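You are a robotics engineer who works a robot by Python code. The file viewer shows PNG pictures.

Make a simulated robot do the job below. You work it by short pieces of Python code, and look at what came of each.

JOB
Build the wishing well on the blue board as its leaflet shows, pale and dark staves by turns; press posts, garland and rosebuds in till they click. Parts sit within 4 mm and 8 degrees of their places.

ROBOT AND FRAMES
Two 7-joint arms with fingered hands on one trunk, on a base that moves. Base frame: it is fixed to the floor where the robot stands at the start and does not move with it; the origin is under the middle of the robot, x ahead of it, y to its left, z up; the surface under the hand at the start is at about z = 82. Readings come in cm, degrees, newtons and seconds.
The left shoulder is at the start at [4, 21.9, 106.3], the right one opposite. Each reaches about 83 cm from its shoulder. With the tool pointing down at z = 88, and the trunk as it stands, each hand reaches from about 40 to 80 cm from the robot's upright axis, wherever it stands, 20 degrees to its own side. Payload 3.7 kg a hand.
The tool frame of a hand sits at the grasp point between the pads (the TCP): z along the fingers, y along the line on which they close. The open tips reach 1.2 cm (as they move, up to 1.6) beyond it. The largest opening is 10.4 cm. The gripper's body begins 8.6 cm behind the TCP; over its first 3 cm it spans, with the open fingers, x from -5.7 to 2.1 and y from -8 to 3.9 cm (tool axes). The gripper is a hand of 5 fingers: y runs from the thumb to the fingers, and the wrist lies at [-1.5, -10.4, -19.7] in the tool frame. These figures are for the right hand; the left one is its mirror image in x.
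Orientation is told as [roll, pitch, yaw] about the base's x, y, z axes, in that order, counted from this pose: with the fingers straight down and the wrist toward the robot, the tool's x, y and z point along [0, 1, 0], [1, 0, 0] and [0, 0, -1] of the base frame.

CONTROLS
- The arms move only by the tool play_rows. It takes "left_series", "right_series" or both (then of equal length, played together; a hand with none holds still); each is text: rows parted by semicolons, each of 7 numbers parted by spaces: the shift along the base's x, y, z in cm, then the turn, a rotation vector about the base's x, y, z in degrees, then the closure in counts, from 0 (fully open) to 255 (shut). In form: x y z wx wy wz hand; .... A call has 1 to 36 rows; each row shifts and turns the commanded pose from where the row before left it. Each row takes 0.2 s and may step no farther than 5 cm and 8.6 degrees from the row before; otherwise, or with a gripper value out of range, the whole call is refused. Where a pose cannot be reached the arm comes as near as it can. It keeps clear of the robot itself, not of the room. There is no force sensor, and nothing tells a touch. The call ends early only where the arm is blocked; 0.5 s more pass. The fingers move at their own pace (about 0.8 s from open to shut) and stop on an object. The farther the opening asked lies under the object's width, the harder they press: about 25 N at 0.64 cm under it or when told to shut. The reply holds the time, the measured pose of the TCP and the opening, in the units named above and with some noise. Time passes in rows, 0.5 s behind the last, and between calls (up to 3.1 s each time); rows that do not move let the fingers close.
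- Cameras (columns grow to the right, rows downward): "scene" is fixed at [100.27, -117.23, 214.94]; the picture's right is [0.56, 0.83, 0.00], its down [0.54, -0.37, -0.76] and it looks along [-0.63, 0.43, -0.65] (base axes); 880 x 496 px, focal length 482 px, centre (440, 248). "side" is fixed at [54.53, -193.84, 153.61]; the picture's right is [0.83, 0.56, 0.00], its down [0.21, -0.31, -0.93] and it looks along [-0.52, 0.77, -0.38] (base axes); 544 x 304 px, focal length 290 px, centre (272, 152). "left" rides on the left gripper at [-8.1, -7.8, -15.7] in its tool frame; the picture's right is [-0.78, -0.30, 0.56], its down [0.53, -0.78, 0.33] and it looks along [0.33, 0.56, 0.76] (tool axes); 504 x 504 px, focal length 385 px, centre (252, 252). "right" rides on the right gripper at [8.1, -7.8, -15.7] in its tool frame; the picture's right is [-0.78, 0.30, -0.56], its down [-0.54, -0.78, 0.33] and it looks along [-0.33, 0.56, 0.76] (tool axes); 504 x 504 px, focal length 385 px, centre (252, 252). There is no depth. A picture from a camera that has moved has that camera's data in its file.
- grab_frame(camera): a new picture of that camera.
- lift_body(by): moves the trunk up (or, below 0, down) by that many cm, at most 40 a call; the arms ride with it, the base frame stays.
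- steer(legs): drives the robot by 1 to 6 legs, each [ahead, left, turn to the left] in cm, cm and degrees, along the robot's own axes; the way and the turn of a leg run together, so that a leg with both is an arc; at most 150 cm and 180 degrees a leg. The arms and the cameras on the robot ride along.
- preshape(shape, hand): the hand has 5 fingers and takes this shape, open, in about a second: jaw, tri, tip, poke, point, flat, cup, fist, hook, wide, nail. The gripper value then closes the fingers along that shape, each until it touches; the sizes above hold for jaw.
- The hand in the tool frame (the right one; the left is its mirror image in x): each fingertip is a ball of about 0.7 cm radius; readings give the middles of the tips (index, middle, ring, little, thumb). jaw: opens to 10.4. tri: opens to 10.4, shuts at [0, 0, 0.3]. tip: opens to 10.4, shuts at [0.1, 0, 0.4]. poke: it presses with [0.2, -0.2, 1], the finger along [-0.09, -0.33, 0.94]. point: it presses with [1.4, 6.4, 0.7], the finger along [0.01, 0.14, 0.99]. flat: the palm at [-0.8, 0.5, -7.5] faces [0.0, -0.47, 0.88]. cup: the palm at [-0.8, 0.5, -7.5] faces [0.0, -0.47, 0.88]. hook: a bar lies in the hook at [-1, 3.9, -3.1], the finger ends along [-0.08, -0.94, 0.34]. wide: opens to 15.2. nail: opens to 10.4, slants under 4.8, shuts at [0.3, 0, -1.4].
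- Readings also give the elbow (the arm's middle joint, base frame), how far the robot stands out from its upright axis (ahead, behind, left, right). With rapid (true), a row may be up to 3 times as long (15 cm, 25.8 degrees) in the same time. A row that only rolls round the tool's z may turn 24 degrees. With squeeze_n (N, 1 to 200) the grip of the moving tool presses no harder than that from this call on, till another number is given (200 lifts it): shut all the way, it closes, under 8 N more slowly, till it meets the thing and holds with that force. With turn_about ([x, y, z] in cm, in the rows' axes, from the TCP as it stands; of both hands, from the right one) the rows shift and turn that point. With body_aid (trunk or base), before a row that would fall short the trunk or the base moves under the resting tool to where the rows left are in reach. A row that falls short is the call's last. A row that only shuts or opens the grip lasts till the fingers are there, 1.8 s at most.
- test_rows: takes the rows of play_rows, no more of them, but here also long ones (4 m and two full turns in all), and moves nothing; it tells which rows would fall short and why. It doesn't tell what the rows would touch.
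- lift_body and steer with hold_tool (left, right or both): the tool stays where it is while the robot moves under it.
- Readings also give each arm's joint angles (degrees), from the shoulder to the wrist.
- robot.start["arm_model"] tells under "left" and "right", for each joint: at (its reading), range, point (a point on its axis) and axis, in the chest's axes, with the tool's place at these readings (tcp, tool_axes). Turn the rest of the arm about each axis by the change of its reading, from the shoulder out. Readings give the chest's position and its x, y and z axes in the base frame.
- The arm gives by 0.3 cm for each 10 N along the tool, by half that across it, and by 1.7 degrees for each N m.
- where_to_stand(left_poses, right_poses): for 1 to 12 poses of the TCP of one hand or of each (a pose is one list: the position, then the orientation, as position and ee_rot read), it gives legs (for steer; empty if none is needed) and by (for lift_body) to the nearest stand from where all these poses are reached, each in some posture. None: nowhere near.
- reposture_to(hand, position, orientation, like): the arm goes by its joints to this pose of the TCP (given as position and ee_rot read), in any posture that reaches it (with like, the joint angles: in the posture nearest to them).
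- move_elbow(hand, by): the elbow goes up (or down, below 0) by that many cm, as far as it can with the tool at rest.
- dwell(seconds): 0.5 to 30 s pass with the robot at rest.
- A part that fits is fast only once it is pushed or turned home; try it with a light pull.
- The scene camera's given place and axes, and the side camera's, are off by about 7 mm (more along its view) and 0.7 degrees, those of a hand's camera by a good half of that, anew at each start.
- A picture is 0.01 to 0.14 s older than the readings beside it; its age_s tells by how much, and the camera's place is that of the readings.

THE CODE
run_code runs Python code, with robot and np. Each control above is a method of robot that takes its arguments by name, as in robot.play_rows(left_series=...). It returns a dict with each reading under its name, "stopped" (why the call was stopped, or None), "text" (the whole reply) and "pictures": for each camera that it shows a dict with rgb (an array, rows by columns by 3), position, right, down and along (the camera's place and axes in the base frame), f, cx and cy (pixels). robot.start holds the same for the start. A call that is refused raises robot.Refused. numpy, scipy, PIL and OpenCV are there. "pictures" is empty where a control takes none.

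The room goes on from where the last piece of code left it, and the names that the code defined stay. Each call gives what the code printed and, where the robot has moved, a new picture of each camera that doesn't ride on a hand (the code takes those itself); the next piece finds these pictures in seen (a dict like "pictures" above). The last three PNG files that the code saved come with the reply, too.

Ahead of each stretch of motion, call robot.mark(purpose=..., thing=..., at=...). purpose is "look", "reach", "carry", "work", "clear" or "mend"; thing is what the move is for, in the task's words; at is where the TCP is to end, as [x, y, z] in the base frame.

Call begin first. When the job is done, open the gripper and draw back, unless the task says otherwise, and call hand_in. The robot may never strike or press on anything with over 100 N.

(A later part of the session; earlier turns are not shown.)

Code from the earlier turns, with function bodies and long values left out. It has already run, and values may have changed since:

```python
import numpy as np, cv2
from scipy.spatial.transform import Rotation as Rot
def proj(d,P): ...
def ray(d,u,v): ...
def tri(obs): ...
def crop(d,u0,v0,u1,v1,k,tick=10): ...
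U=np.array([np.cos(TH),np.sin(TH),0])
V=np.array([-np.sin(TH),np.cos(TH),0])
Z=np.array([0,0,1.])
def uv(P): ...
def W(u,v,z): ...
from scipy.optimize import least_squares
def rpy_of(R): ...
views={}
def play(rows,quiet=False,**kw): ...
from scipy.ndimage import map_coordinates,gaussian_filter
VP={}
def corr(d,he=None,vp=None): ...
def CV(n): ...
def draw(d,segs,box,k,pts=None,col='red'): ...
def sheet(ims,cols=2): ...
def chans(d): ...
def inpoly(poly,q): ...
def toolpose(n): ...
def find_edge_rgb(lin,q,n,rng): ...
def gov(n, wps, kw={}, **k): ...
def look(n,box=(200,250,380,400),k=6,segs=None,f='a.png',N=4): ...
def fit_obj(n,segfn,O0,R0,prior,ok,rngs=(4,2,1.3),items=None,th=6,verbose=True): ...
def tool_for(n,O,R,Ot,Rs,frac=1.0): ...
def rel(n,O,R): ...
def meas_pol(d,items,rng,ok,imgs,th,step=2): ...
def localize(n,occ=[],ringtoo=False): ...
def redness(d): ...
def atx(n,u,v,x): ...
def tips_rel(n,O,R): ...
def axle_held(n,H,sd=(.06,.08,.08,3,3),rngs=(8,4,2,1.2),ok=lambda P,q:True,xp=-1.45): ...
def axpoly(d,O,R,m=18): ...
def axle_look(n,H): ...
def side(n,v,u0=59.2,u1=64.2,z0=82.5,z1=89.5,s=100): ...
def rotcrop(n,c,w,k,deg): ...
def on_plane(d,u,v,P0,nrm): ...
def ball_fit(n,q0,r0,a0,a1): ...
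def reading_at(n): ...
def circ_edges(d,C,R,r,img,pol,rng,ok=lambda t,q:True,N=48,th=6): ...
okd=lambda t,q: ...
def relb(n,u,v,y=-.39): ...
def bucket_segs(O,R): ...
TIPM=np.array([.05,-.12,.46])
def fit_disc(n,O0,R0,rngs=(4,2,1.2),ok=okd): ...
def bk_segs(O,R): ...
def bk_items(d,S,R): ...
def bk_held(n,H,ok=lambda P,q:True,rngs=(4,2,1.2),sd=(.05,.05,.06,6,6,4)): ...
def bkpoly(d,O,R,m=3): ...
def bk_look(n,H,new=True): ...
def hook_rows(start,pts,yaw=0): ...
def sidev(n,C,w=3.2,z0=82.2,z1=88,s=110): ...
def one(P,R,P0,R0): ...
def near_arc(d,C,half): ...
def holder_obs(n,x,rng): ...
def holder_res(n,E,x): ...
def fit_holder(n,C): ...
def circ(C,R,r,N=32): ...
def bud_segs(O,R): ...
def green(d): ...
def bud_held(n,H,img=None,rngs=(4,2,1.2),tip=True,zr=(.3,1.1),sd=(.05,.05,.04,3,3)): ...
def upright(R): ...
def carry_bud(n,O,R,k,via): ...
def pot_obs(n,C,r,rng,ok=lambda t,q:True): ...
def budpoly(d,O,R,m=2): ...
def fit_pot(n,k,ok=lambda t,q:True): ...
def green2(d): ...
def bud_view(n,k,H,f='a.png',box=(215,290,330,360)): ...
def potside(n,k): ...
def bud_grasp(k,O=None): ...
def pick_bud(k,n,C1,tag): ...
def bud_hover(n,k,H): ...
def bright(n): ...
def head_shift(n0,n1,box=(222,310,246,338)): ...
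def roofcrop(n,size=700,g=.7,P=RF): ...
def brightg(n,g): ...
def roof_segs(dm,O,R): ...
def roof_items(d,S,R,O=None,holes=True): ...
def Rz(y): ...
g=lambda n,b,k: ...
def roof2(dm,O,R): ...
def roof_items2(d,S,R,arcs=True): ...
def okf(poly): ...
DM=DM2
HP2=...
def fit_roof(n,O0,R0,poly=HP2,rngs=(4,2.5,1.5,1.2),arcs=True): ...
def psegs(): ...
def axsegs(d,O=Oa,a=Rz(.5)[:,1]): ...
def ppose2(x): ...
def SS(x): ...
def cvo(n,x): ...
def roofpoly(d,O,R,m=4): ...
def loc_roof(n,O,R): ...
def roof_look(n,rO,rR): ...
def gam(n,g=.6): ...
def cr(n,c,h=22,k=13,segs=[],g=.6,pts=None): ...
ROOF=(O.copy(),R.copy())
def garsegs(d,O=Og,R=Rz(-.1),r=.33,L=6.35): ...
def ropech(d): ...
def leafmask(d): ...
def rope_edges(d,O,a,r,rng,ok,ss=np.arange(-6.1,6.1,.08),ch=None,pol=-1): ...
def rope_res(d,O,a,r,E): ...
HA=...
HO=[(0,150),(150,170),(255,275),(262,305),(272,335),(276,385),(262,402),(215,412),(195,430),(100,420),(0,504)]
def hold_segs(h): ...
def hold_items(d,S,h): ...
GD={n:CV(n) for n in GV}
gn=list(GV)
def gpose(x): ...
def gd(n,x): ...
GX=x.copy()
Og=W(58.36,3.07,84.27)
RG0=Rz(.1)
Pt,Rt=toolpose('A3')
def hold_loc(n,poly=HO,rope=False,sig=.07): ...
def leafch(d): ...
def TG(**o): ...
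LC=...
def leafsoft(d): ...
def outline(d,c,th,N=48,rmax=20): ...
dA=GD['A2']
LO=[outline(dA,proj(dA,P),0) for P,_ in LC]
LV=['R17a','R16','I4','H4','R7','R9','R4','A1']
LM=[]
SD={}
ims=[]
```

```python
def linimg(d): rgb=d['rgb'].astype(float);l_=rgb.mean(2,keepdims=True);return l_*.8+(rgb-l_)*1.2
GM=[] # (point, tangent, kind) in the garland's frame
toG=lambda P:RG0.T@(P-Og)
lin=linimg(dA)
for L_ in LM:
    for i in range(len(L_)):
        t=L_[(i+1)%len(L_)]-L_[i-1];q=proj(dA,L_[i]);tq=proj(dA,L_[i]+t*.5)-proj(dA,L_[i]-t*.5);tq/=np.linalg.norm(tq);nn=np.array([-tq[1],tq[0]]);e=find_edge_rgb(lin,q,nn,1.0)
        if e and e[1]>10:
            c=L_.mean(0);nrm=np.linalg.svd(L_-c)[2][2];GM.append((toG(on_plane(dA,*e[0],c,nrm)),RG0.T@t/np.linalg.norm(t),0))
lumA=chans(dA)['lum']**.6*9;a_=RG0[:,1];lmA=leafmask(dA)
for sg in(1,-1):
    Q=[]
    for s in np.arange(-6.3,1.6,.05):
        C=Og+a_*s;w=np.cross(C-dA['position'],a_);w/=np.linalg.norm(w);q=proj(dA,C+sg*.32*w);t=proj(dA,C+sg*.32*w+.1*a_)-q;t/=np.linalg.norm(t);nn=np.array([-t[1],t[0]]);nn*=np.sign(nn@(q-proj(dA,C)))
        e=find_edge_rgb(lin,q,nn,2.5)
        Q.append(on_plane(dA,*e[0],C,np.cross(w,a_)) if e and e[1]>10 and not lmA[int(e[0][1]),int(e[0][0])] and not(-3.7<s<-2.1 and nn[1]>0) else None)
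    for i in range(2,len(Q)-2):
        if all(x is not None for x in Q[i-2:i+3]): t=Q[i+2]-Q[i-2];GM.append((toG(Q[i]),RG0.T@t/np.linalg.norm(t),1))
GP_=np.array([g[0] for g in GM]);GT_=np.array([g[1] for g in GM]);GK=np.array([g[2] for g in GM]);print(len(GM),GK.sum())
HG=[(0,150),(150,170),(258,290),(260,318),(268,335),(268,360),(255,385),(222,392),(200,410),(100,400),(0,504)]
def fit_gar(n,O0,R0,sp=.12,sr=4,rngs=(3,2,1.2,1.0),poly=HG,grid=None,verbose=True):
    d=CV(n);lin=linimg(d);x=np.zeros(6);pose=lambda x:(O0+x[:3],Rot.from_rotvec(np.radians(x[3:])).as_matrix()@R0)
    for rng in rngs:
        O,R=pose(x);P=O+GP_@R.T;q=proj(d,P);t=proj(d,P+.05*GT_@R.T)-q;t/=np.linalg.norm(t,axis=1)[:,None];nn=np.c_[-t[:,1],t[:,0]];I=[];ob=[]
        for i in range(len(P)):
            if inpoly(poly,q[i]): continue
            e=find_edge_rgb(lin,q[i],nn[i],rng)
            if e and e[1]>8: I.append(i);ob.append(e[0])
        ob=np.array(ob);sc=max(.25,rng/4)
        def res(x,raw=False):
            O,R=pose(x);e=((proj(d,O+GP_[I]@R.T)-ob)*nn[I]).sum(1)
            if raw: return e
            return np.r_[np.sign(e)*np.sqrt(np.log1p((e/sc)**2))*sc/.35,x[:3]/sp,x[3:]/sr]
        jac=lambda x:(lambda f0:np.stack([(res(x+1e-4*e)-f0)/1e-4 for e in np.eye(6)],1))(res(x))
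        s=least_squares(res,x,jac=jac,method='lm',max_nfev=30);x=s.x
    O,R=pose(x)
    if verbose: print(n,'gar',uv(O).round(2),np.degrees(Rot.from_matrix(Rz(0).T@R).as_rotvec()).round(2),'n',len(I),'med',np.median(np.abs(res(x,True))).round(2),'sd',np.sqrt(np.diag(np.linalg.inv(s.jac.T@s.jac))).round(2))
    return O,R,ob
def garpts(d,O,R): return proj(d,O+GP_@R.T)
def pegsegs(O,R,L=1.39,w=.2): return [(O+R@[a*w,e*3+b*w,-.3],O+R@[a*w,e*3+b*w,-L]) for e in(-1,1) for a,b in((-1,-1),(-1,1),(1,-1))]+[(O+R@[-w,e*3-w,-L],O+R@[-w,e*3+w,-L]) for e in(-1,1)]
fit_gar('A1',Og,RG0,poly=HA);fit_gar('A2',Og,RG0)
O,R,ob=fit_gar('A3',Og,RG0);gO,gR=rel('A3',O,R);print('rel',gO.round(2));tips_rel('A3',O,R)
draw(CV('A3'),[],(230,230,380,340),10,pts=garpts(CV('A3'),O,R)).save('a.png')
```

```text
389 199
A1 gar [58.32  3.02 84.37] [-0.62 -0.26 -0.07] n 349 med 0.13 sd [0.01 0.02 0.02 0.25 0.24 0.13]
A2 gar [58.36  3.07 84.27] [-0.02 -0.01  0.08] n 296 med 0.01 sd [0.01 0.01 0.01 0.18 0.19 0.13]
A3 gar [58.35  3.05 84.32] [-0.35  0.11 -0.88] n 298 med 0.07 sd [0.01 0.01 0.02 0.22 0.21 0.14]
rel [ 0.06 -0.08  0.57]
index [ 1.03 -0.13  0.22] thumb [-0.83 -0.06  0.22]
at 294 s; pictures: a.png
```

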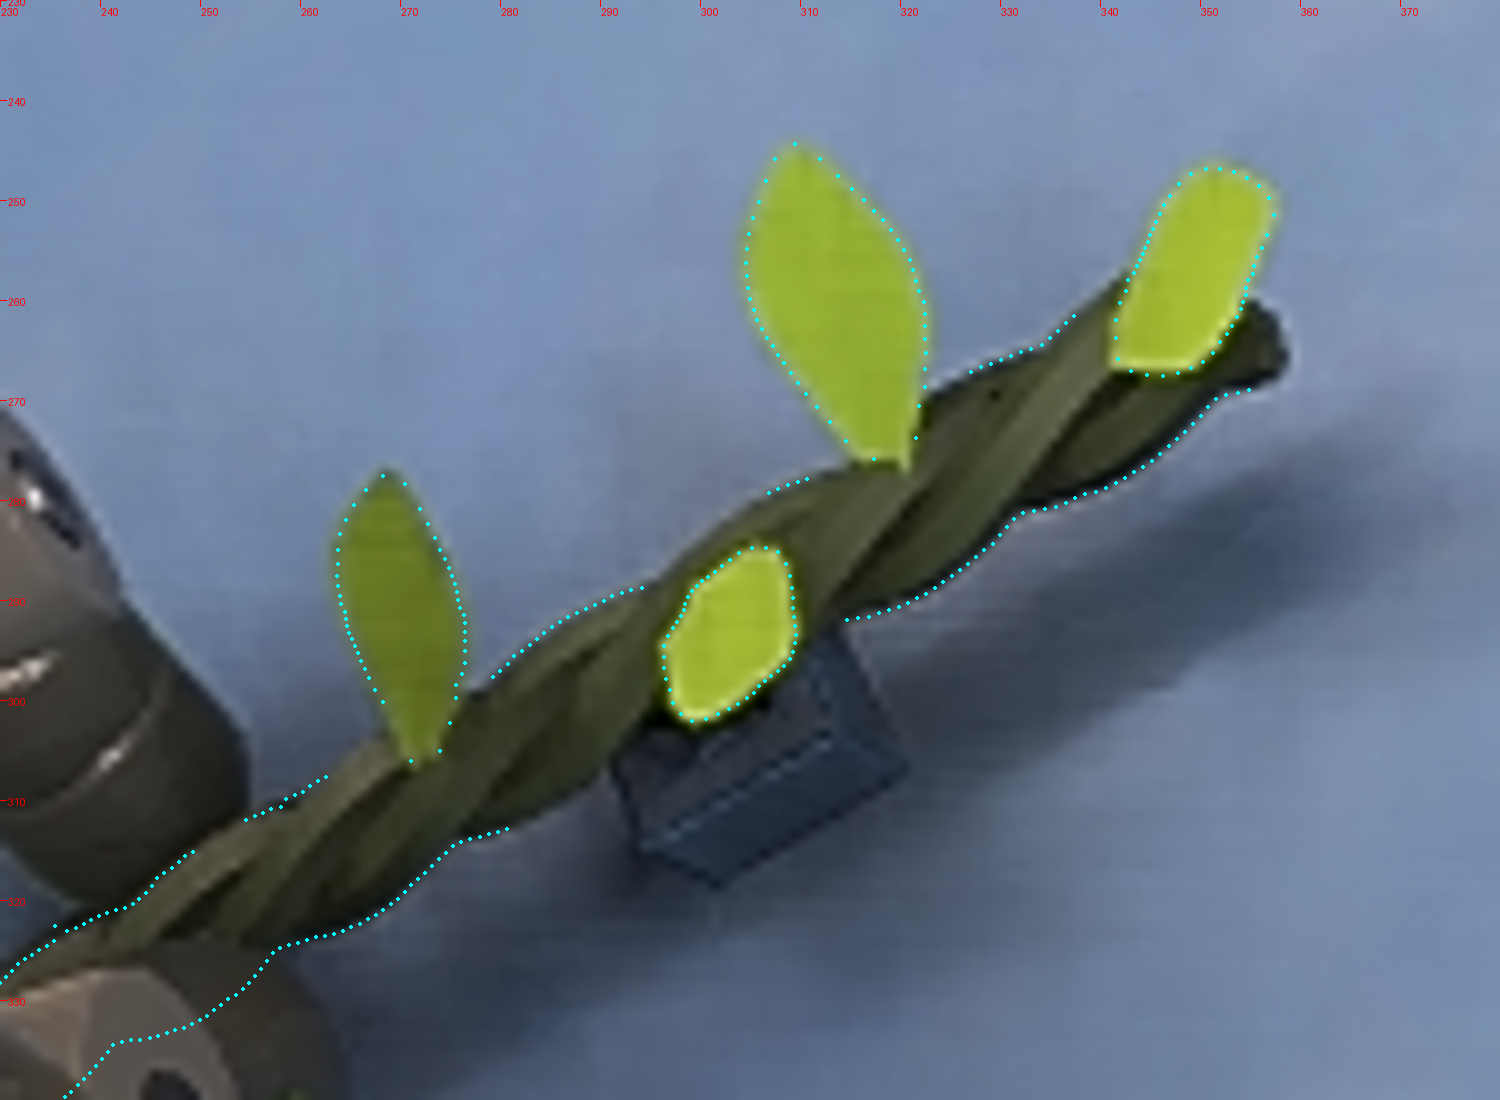

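```python
robot.mark(purpose='carry',thing='garland',at=[float(x) for x in ROOF[0]+1.1*Z])
play([np.r_[.3*Z,0,0,0,252],np.r_[.6*Z,0,0,0,252],np.r_[.8*Z,0,0,0,252],np.r_[.5*Z,0,0,0,252]])
look('A4',f=None,N=8);Pt,Rt=toolpose('A4')
O,R,ob=fit_gar('A4',Pt+Rt@gO,Rt@gR,rngs=(4,3,2,1.2,1));gO,gR=rel('A4',O,R);print('rel',gO.round(2))
sheet([draw(gam('A4'),[],(230,230,380,340),6,pts=garpts(CV('A4'),O,R)),draw(gam('A4'),pegsegs(O,R),(280,275,330,320),15)]).save('a.png')
crop(gam('A4',.5),280,275,330,320,20).save('b.png')
```

```text
t 295.5 stop None uvz [58.51  3.17 87.16] rot [0.0, -2.8, 23.9] open 0.43 elbow [ 42.  32. 117.] q [92.4, 26.4, -111.9, 94.9, 47.7, -70.3, 99.6] tips [-0.09, 0.96, 0.4] [0.01, -0.9, 0.31]
A4 tool [58.52  3.04 87.2 ] [-0.14 -2.81 -0.01]
A4 gar [58.49  3.08 86.62] [-0.79  0.08 -2.12] n 298 med 0.07 sd [0.01 0.01 0.02 0.21 0.21 0.13]
rel [ 0.05 -0.06  0.58]
at 296 s; pictures: scene, side, a.png, b.png
```

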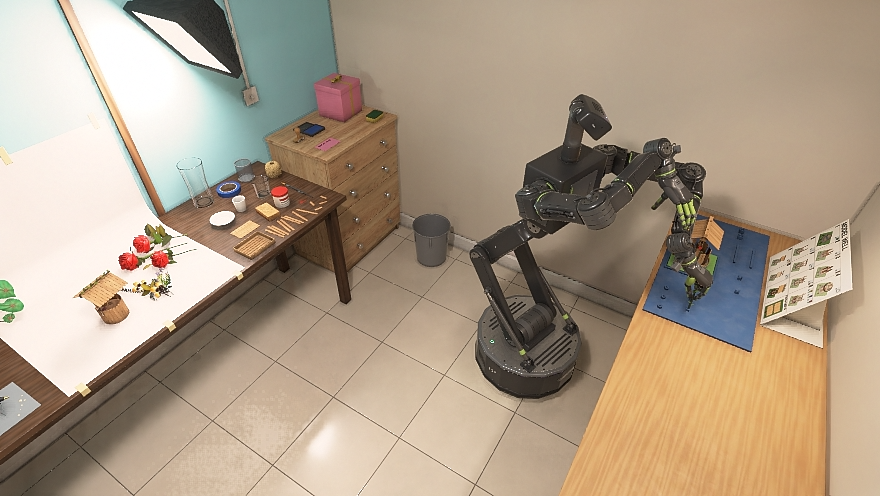

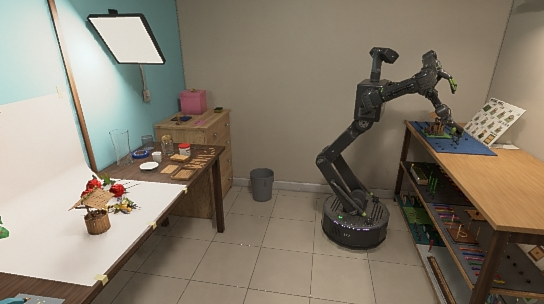

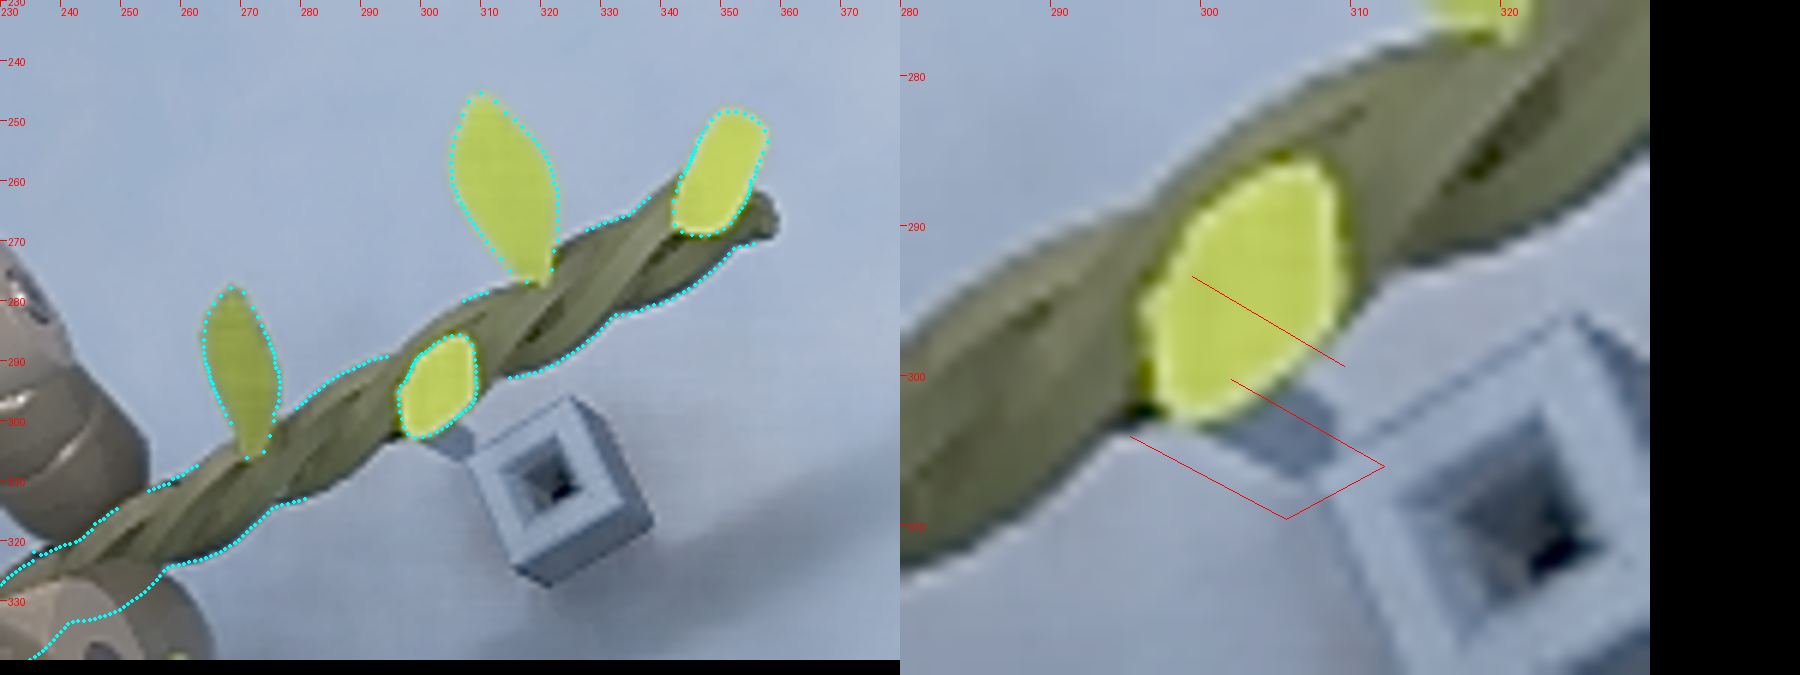

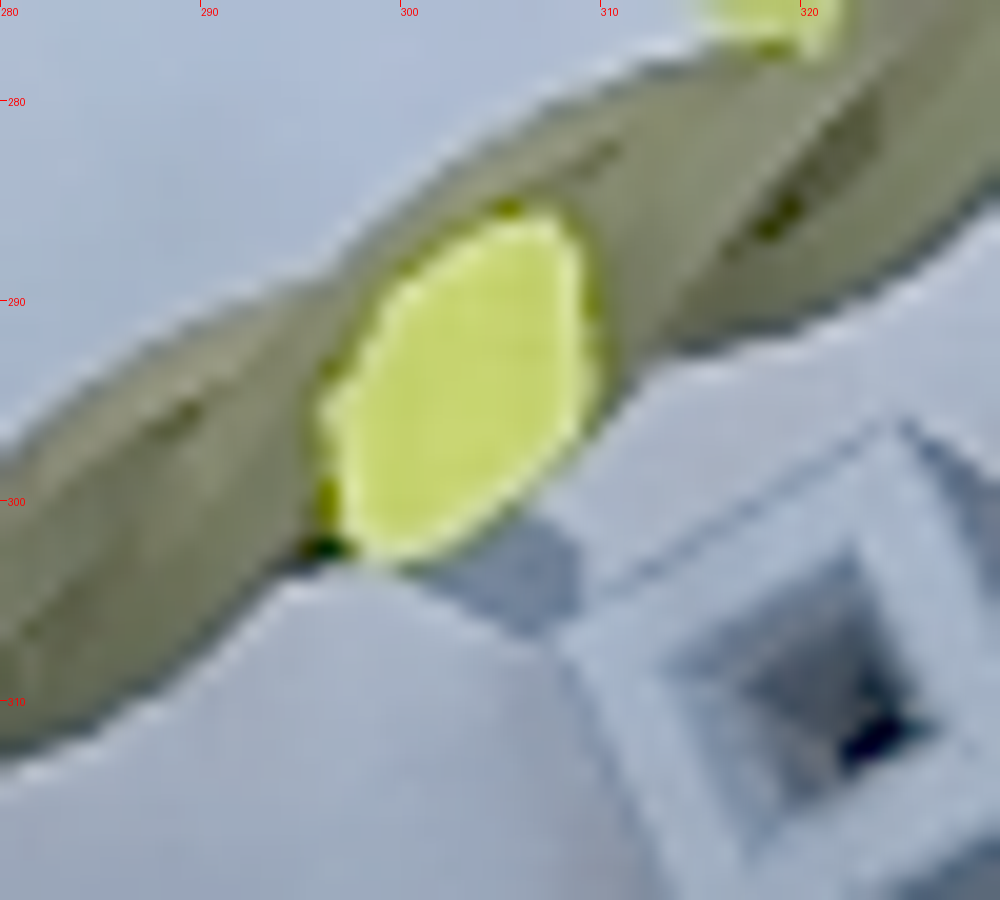

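```python
Oro,Rro=ROOF
Ph,Rh=tool_for('A4',O,R,Oro+2.1*Z,Rro);print(uv(Ph).round(2),(rpy_of(Rh)-[0,0,24]).round(2))
wps=[(W(58.2,5.3,93),None,None),(W(56.5,13.8,105.3),Rh,None),(Ph+.6*Z-2.5*V+.2*U,Rh,None),(Ph,Rh,None)]
gov('A4',wps,vmax=3.2,acc=.9,blend=2.2)
def garpoly(d,O,R,m=4):
    q=proj(d,O+np.r_[GP_,[[0,7,0],[0,7,1.5],[.6,2,1.6],[0,-3,-1.5]]]@R.T);q=np.concatenate([q+o for o in ([m,0],[-m,0],[0,m],[0,-m])]);return cv2.convexHull(q.astype(np.float32))[:,0].tolist()
def gar_look(n,gO,gR,Oro,Rro,f='a.png',N=8):
    look(n,f=None,N=N);Pt,Rt=toolpose(n);d=CV(n)
    localize(n,[roofpoly(d,Oro,Rro),garpoly(d,Pt+Rt@gO,Rt@gR)]);Pt,Rt=toolpose(n);d=CV(n)
    O,R,ob=fit_gar(n,Pt+Rt@gO,Rt@gR,rngs=(4,3,2,1.2,1));h=rel(n,O,R);gp=garpoly(d,O,R,2)
    ok=lambda P,q: okf(HP2)(P,q) and not inpoly(gp,q)
    O2,R2,E=fit_obj(n,lambda O,R:roof2(DM,O,R),Oro,Rro,lambda O,R:np.r_[(O-Oro)/.15,np.degrees(Rot.from_matrix(R@Rro.T).as_rotvec())/1],ok,rngs=(3,2,1.2),items=lambda d,S,R:roof_items2(d,S,R,False))
    print('tool',uv(Pt).round(2),'rel',h[0].round(2),'| roof',uv(O2).round(2),np.degrees(Rot.from_matrix(Rz(0).T@R2).as_rotvec()).round(2))
    print('garland in roof frame',(R2.T@(O-O2)).round(2),np.degrees(Rot.from_matrix(R2.T@R).as_rotvec()).round(2),'pin tips',[(R2.T@(O+R@[0,e*3,-1.39]-O2)-[0,e*3,0]).round(2).tolist() for e in(-1,1)])
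    if f: draw(gam(n,.75),pegsegs(O,R,w=.12)+[v for k,v in roof2(DM,O2,R2).items() if k[0] in('hu','hv','near','far','end')],(215,225,385,345),9,pts=garpts(d,O,R)).save(f)
    return O,R,h[0],h[1],O2,R2
O,R,gO,gR,O2,R2=gar_look('A5',gO,gR,Oro,Rro)
```

```text
[ 54.84  28.06 104.6 ] [ 0.53 -2.64  2.12]
t 299.0 stop None uvz [ 54.71  28.26 104.47] rot [0.5, -2.8, 26.0] open 0.28 elbow [ 28.  54. 121.] q [116.8, 73.9, -105.1, 121.0, 65.2, -79.0, 66.6] tips [-0.07, 0.85, 0.48] [-0.07, -0.91, 0.32]
A5 tool [ 54.82  28.19 104.45] [ 0.49 -2.91  2.11]
vp [ 0.02   0.01   0.003  0.002 -0.003  0.004] 62
A5 gar [ 54.81  28.19 103.83] [-0.3  -3.1   3.98] n 299 med 0.12 sd [0.01 0.01 0.02 0.22 0.23 0.14]
fit 376 med 0.07 sd [0.02 0.02 0.05 0.32 0.36 0.17]
tool [ 54.84  28.19 104.45] rel [ 0.   -0.06  0.61] | roof [ 54.78  28.1  101.93] [-0.14  0.17  0.05]
garland in roof frame [0.02 0.09 1.9 ] [-0.17 -3.28  3.93] pin tips [[0.31, 0.09, 0.53], [-0.1, 0.08, 0.5]]
at 299 s; pictures: scene, side, a.png
```

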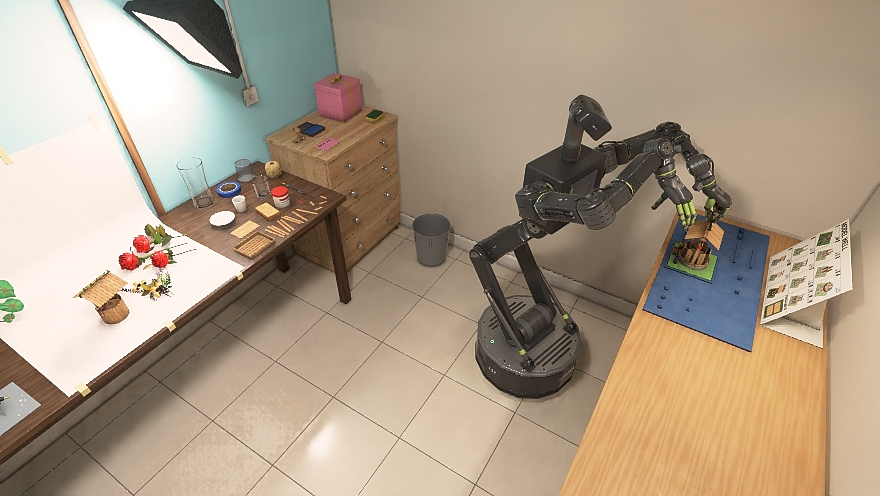

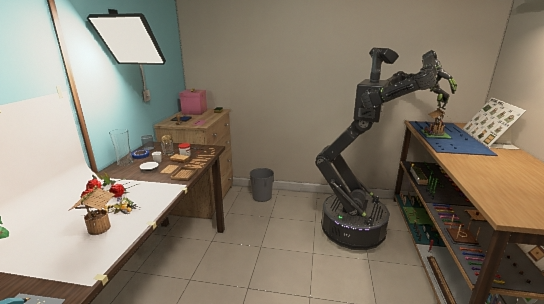

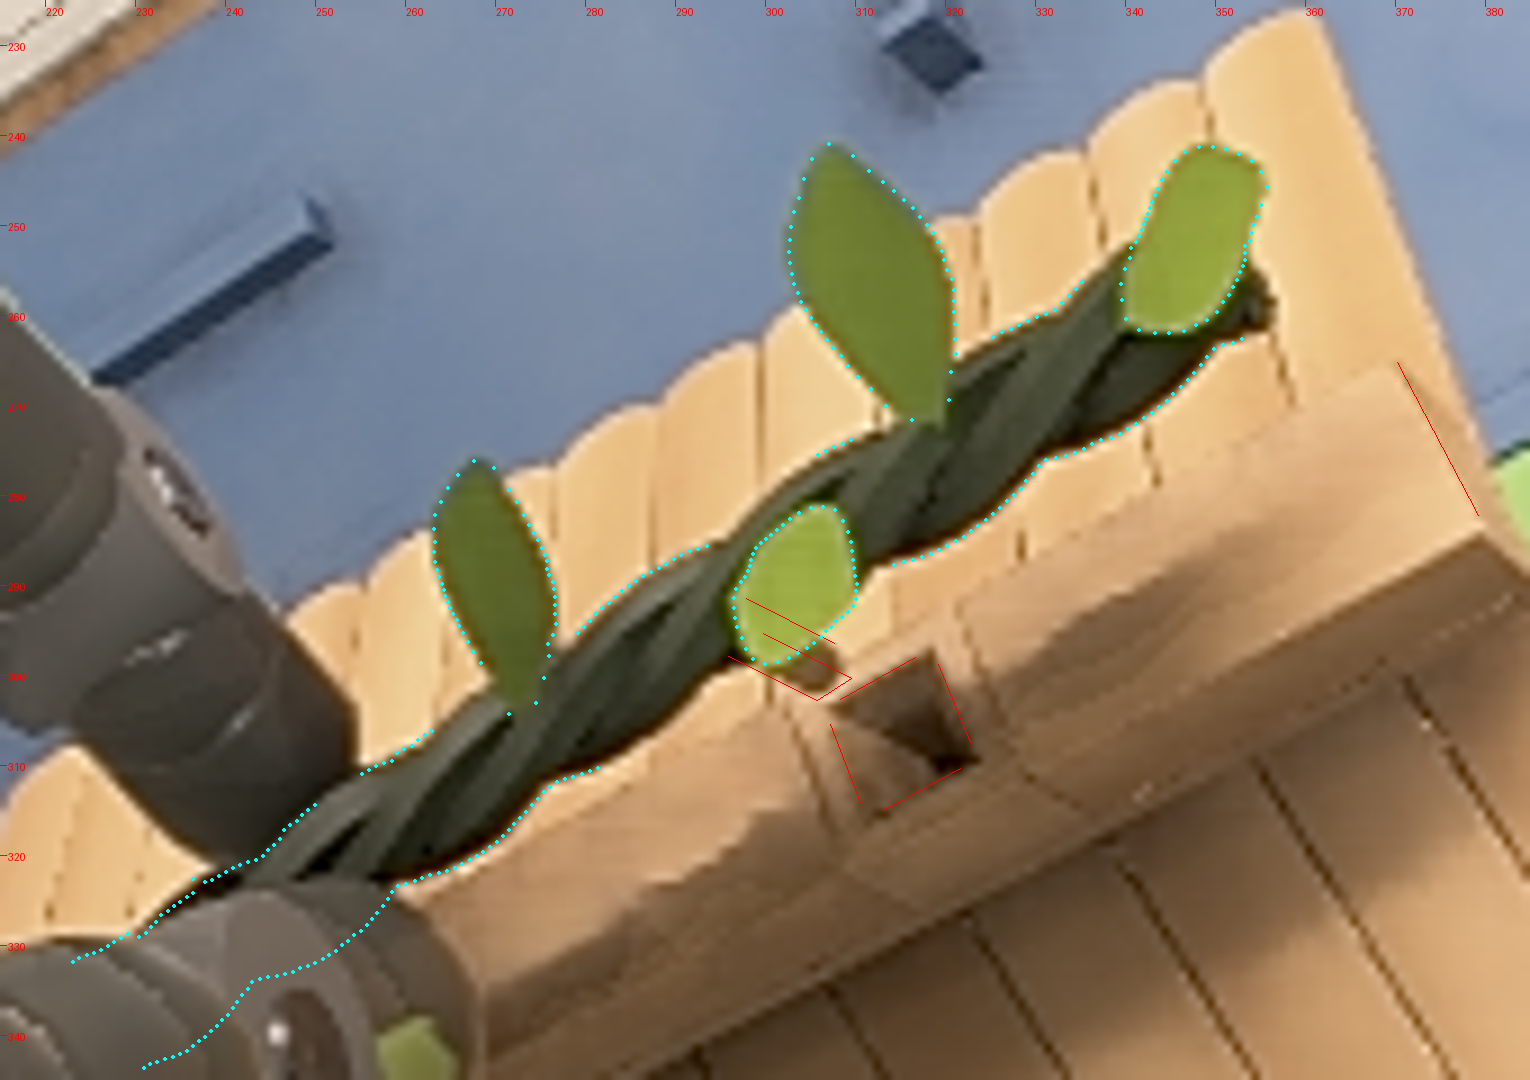

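```python
P1,R1=tool_for('A5',O,R,O2+R2[:,2]*(1.39+.25),R2);print(uv(P1).round(2),(rpy_of(R1)-[0,0,24]).round(2))
gov('A5',[(P1,R1,None)],vmax=.8,wmax=2.5,acc=.6)
O,R,gO,gR,O2,R2=gar_look('A6',gO,gR,Oro,Rro)
```

```text
[ 54.85  28.09 104.18] [ 0.65  0.36 -1.83]
t 300.9 stop None uvz [ 54.8   27.97 104.2 ] rot [0.6, 0.4, 22.1] open 0.12 elbow [ 28.  54. 121.] q [116.4, 73.5, -104.6, 118.2, 69.7, -77.5, 60.4] tips [-0.08, 0.91, 0.51] [-0.07, -0.91, 0.32]
A6 tool [ 54.85  27.93 104.23] [ 0.6   0.35 -1.74]
vp [-0.036  0.03  -0.01   0.004  0.006  0.005] 68
A6 gar [ 54.83  28.03 103.56] [0.91 4.88 1.11] n 298 med 0.1 sd [0.01 0.01 0.02 0.23 0.25 0.16]
fit 364 med 0.07 sd [0.02 0.02 0.05 0.33 0.4  0.18]
tool [ 54.83  27.97 104.22] rel [ 0.06 -0.01  0.66] | roof [ 54.81  28.08 101.95] [-0.04  0.17  0.05]
garland in roof frame [ 0.01 -0.04  1.61] [0.95 4.71 1.06] pin tips [[-0.05, -0.02, 0.17], [-0.16, -0.02, 0.28]]
at 301 s; pictures: scene, side, a.png
```

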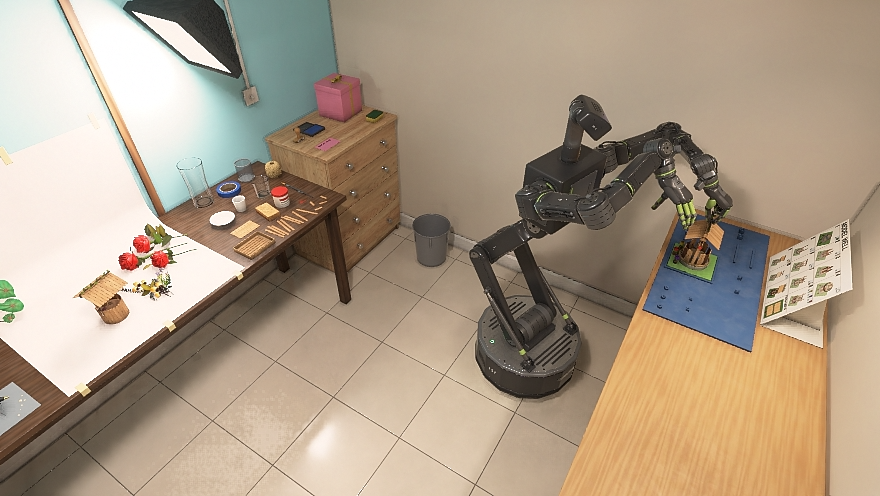

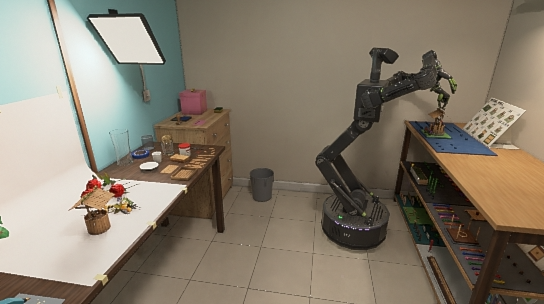

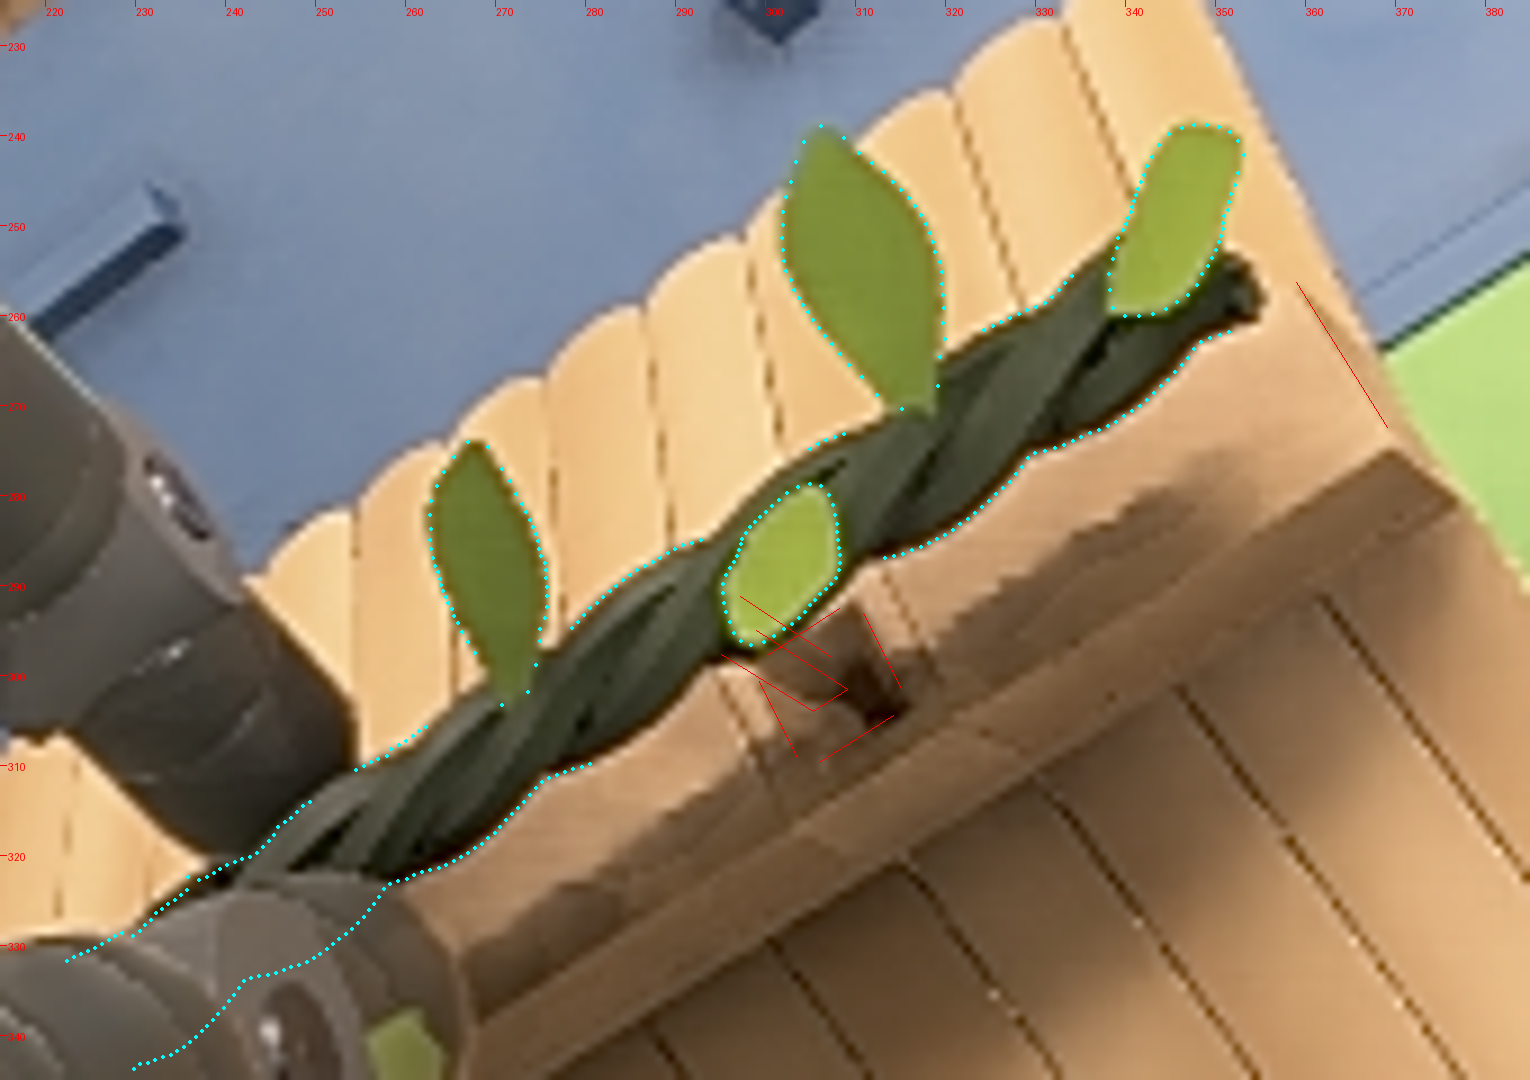

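```python
Rt_=Rot.from_rotvec(np.radians(1.0)*R2[:,1]).as_matrix()@R2
P1,R1=tool_for('A6',O,R,O2+R2[:,2]*(1.39+.12)+.02*U,Rt_);Pt,Rt=toolpose('A6');print(uv(P1).round(2),(rpy_of(R1)-[0,0,24]).round(2))
w=np.degrees(Rot.from_matrix(R1@Rt.T).as_rotvec());dp=P1-Pt
play([np.r_[dp*.6,w*.6,252],np.r_[dp*.4,w*.4,252],np.r_[-.25*Z,0,0,0,252],np.r_[-.25*Z,0,0,0,252],np.r_[-.18*Z,0,0,0,252]])
O,R,gO,gR,O2,R2=gar_look('A7',gO,gR,Oro,Rro)
```

```text
[ 54.8   28.02 104.12] [-0.2  -3.39 -2.76]
t 302.1 stop None uvz [ 54.66  28.07 103.4 ] rot [0.0, -3.4, 21.1] open 0.11 elbow [ 27.  55. 120.] q [114.9, 76.2, -104.8, 121.8, 64.8, -74.2, 62.1] tips [-0.08, 0.91, 0.51] [-0.07, -0.91, 0.32]
A7 tool [ 54.75  28.03 103.43] [-0.07 -3.35 -2.72]
vp [ 0.007 -0.024 -0.009 -0.003  0.    -0.003] 57
A7 gar [ 54.77  28.05 102.76] [-0.07  1.65 -0.35] n 265 med 0.13 sd [0.01 0.01 0.02 0.22 0.25 0.16]
fit 308 med 0.06 sd [0.02 0.02 0.05 0.32 0.38 0.17]
tool [ 54.74  28.   103.42] rel [ 0.05 -0.01  0.66] | roof [ 54.76  28.08 101.92] [-0.07  0.14  0.11]
garland in roof frame [ 0.01 -0.03  0.84] [ 0.    1.51 -0.46] pin tips [[-0.05, -0.03, -0.55], [-0.0, -0.03, -0.55]]
at 302 s; pictures: scene, side, a.png
```

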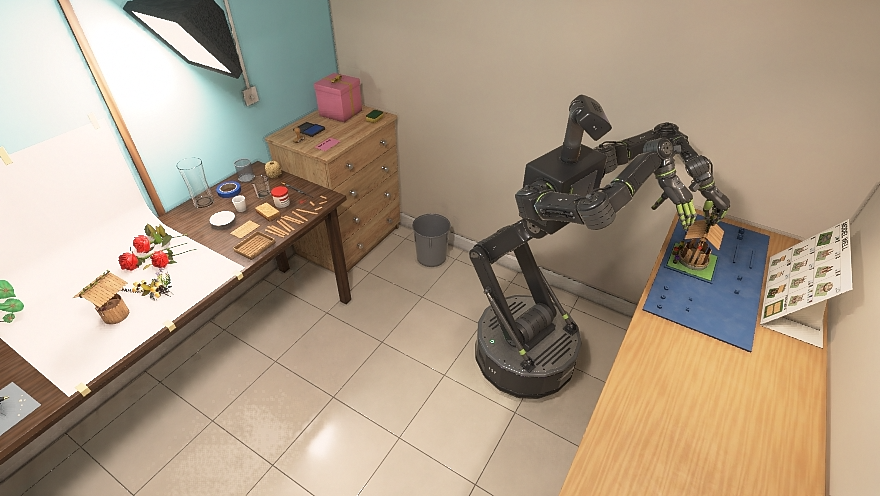

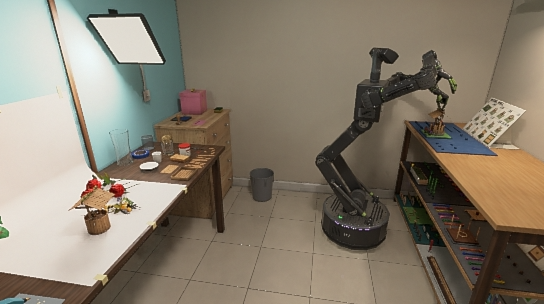

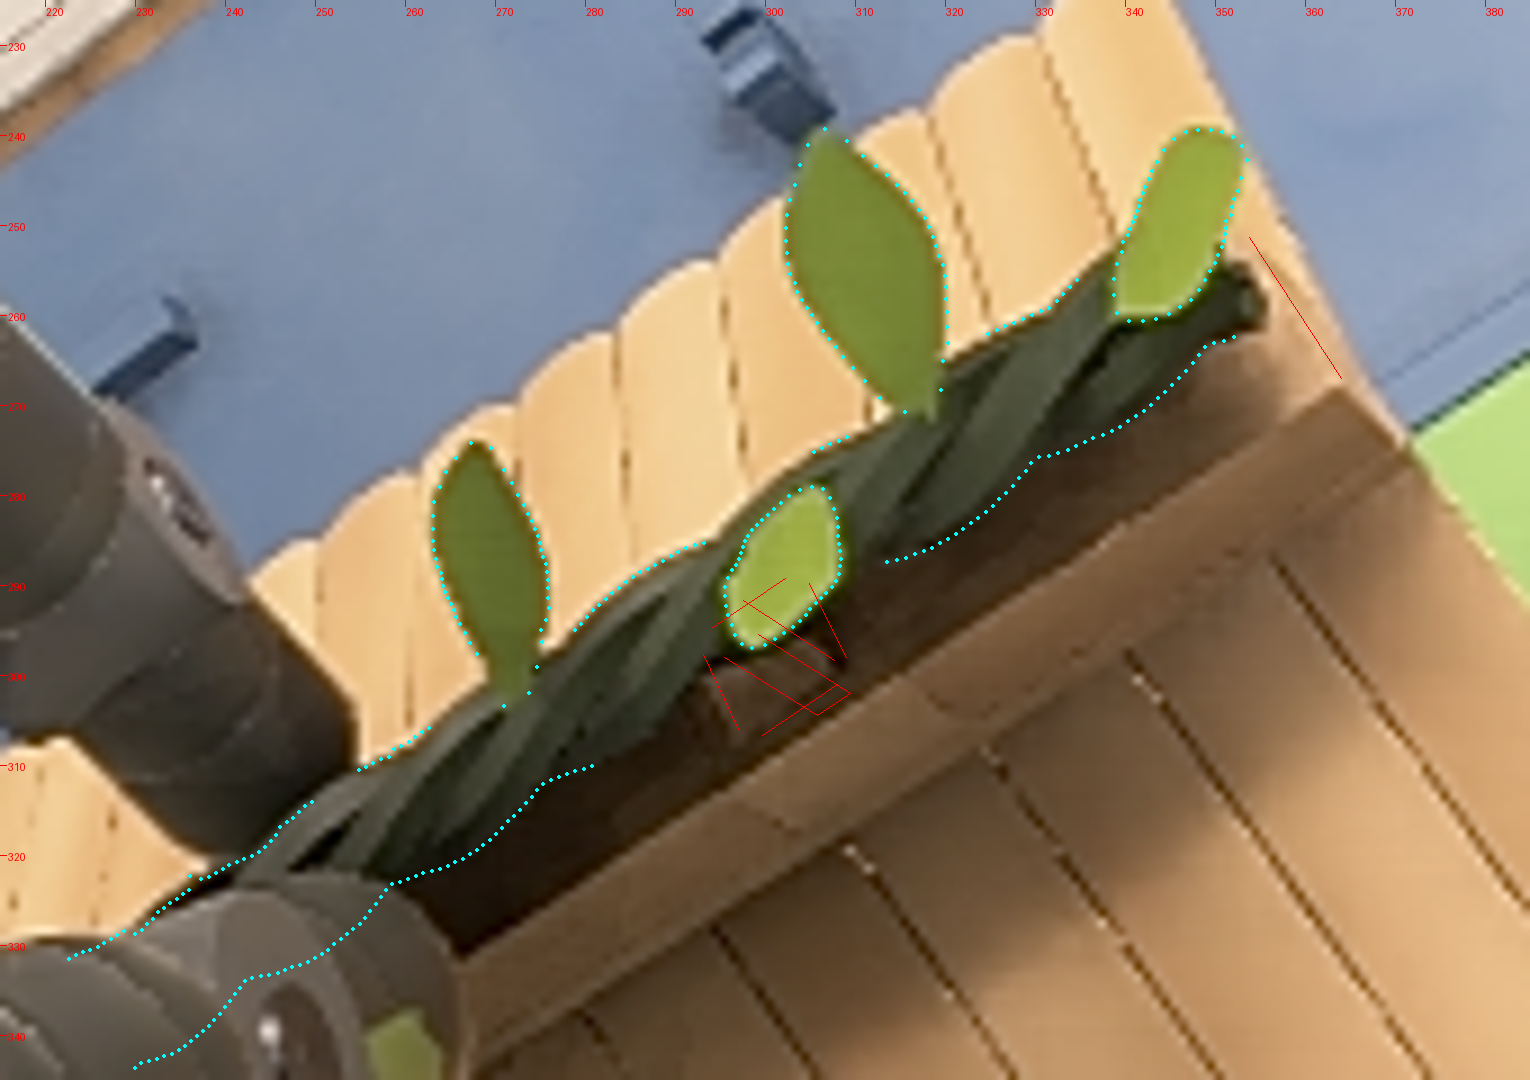

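```python
robot.mark(purpose='work',thing='garland',at=[float(x) for x in toolpose('A7')[0]-.4*Z])
play([np.r_[-.2*Z+.01*U,0,0,0,252],np.r_[-.15*Z,0,0,0,252],np.r_[-.07*Z,0,0,0,252]])
O,R,gO,gR,O2,R2=gar_look('A8',gO,gR,Oro,Rro)
```

```text
t 303.0 stop None uvz [ 54.7   28.11 103.07] rot [-0.1, -3.6, 21.1] open 0.12 elbow [ 27.  55. 120.] q [119.1, 75.9, -109.9, 121.8, 64.9, -72.8, 62.7] tips [-0.08, 0.91, 0.51] [-0.07, -0.91, 0.32]
A8 tool [ 54.74  28.02 103.09] [-0.15 -3.41 -2.89]
vp [ 0.056  0.005  0.015  0.    -0.01   0.011] 59
A8 gar [ 54.81  28.06 102.47] [ 0.1   0.21 -0.61] n 278 med 0.11 sd [0.01 0.01 0.02 0.23 0.24 0.17]
fit 293 med 0.06 sd [0.02 0.02 0.05 0.31 0.38 0.17]
tool [ 54.79  28.   103.11] rel [ 0.06 -0.02  0.64] | roof [ 54.8   28.07 101.88] [-0.05  0.19 -0.08]
garland in roof frame [ 0.01 -0.01  0.58] [ 0.15  0.02 -0.53] pin tips [[-0.02, -0.01, -0.81], [0.03, -0.01, -0.8]]
at 303 s; pictures: scene, side, a.png
```

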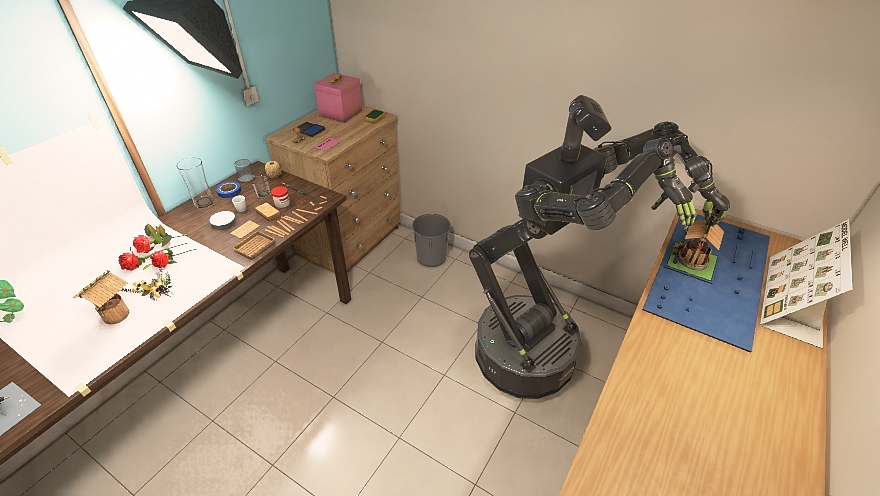

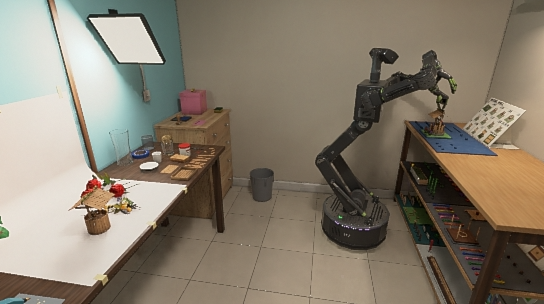

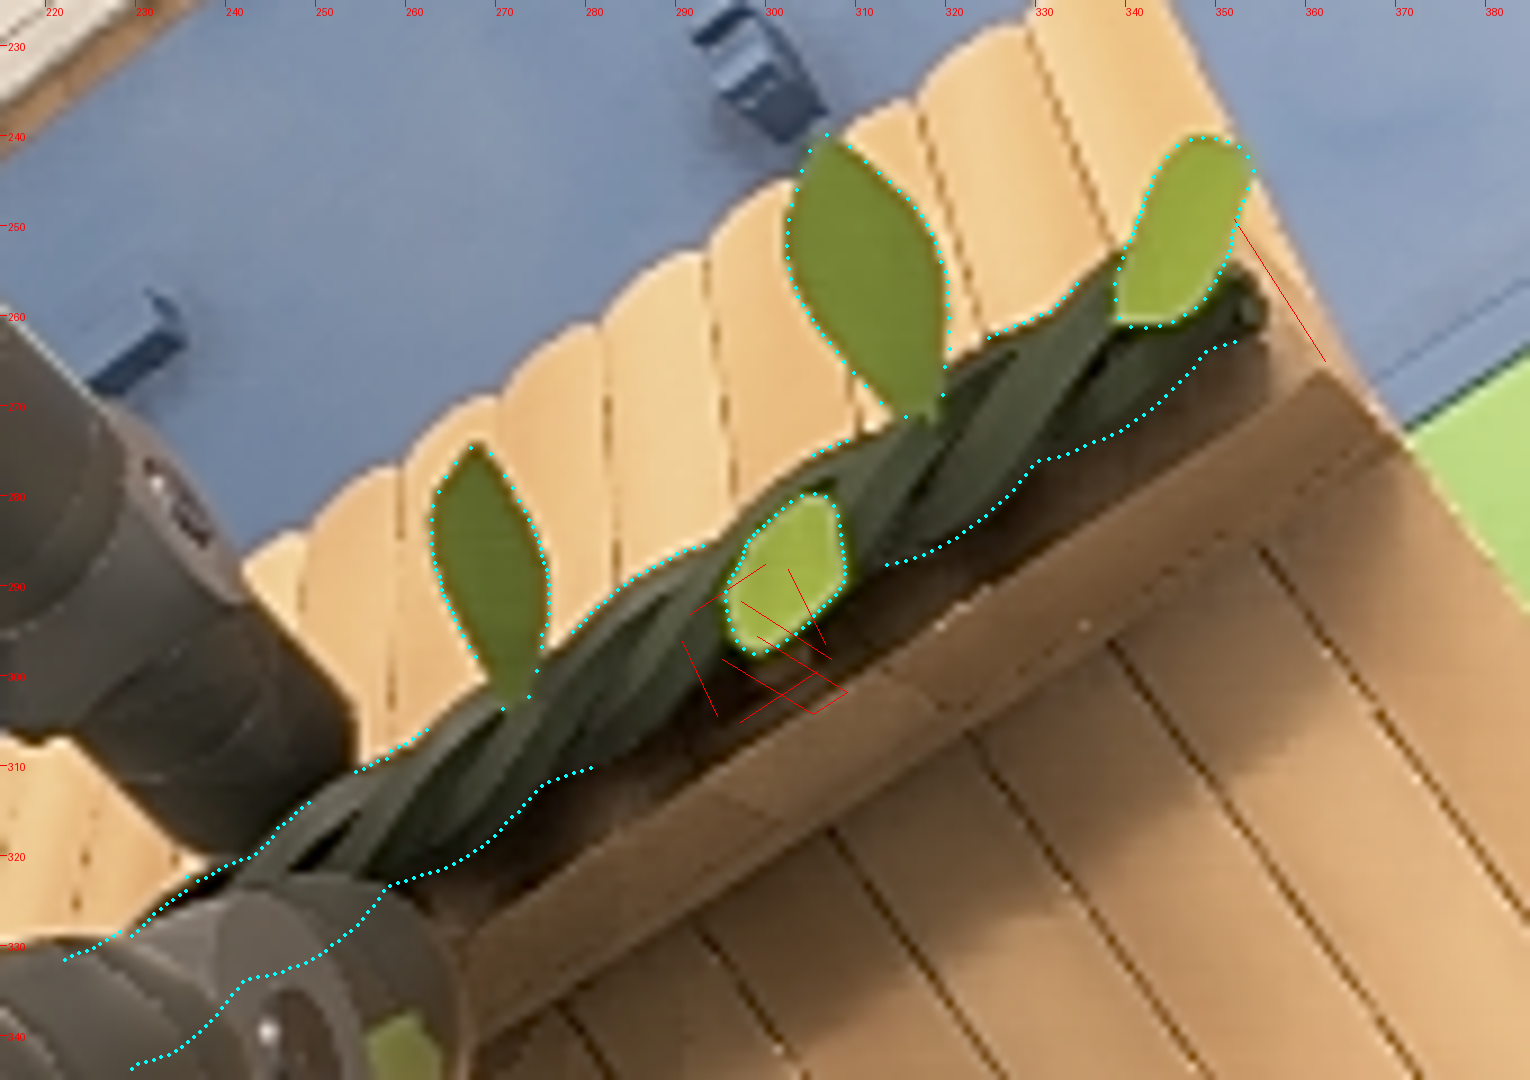

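```python
play([np.r_[-.1*Z-.03*U,0,0,0,255],np.r_[-.12*Z-.02*U,0,0,0,255],np.r_[-.12*Z,0,0,0,255],np.r_[-.1*Z,0,0,0,255]],squeeze_n=9)
O,R,gO,gR,O2,R2=gar_look('A9',gO,gR,Oro,Rro)
```

```text
t 303.9 stop None uvz [ 54.58  28.03 103.1 ] rot [-0.2, -3.5, 21.2] open 0.28 elbow [ 27.  55. 120.] q [118.7, 76.0, -109.8, 122.0, 64.5, -72.6, 63.0] tips [-0.03, 0.78, 0.43] [-0.1, -0.8, 0.3]
A9 tool [ 54.64  27.97 103.03] [-0.2  -3.72 -2.85]
vp [ 0.059  0.044 -0.007  0.006 -0.009  0.01 ] 58
A9 gar [ 54.72  28.05 102.48] [ 0.18 -0.02 -0.68] n 274 med 0.12 sd [0.01 0.01 0.02 0.25 0.24 0.18]
fit 297 med 0.06 sd [0.02 0.02 0.05 0.31 0.38 0.16]
tool [ 54.71  27.98 103.03] rel [ 0.07 -0.03  0.55] | roof [ 54.73  28.07 101.9 ] [-0.06  0.05 -0.11]
garland in roof frame [-0.01 -0.02  0.58] [ 0.24 -0.07 -0.58] pin tips [[-0.04, -0.01, -0.83], [0.02, -0.01, -0.8]]
at 304 s; pictures: scene, side, a.png
```

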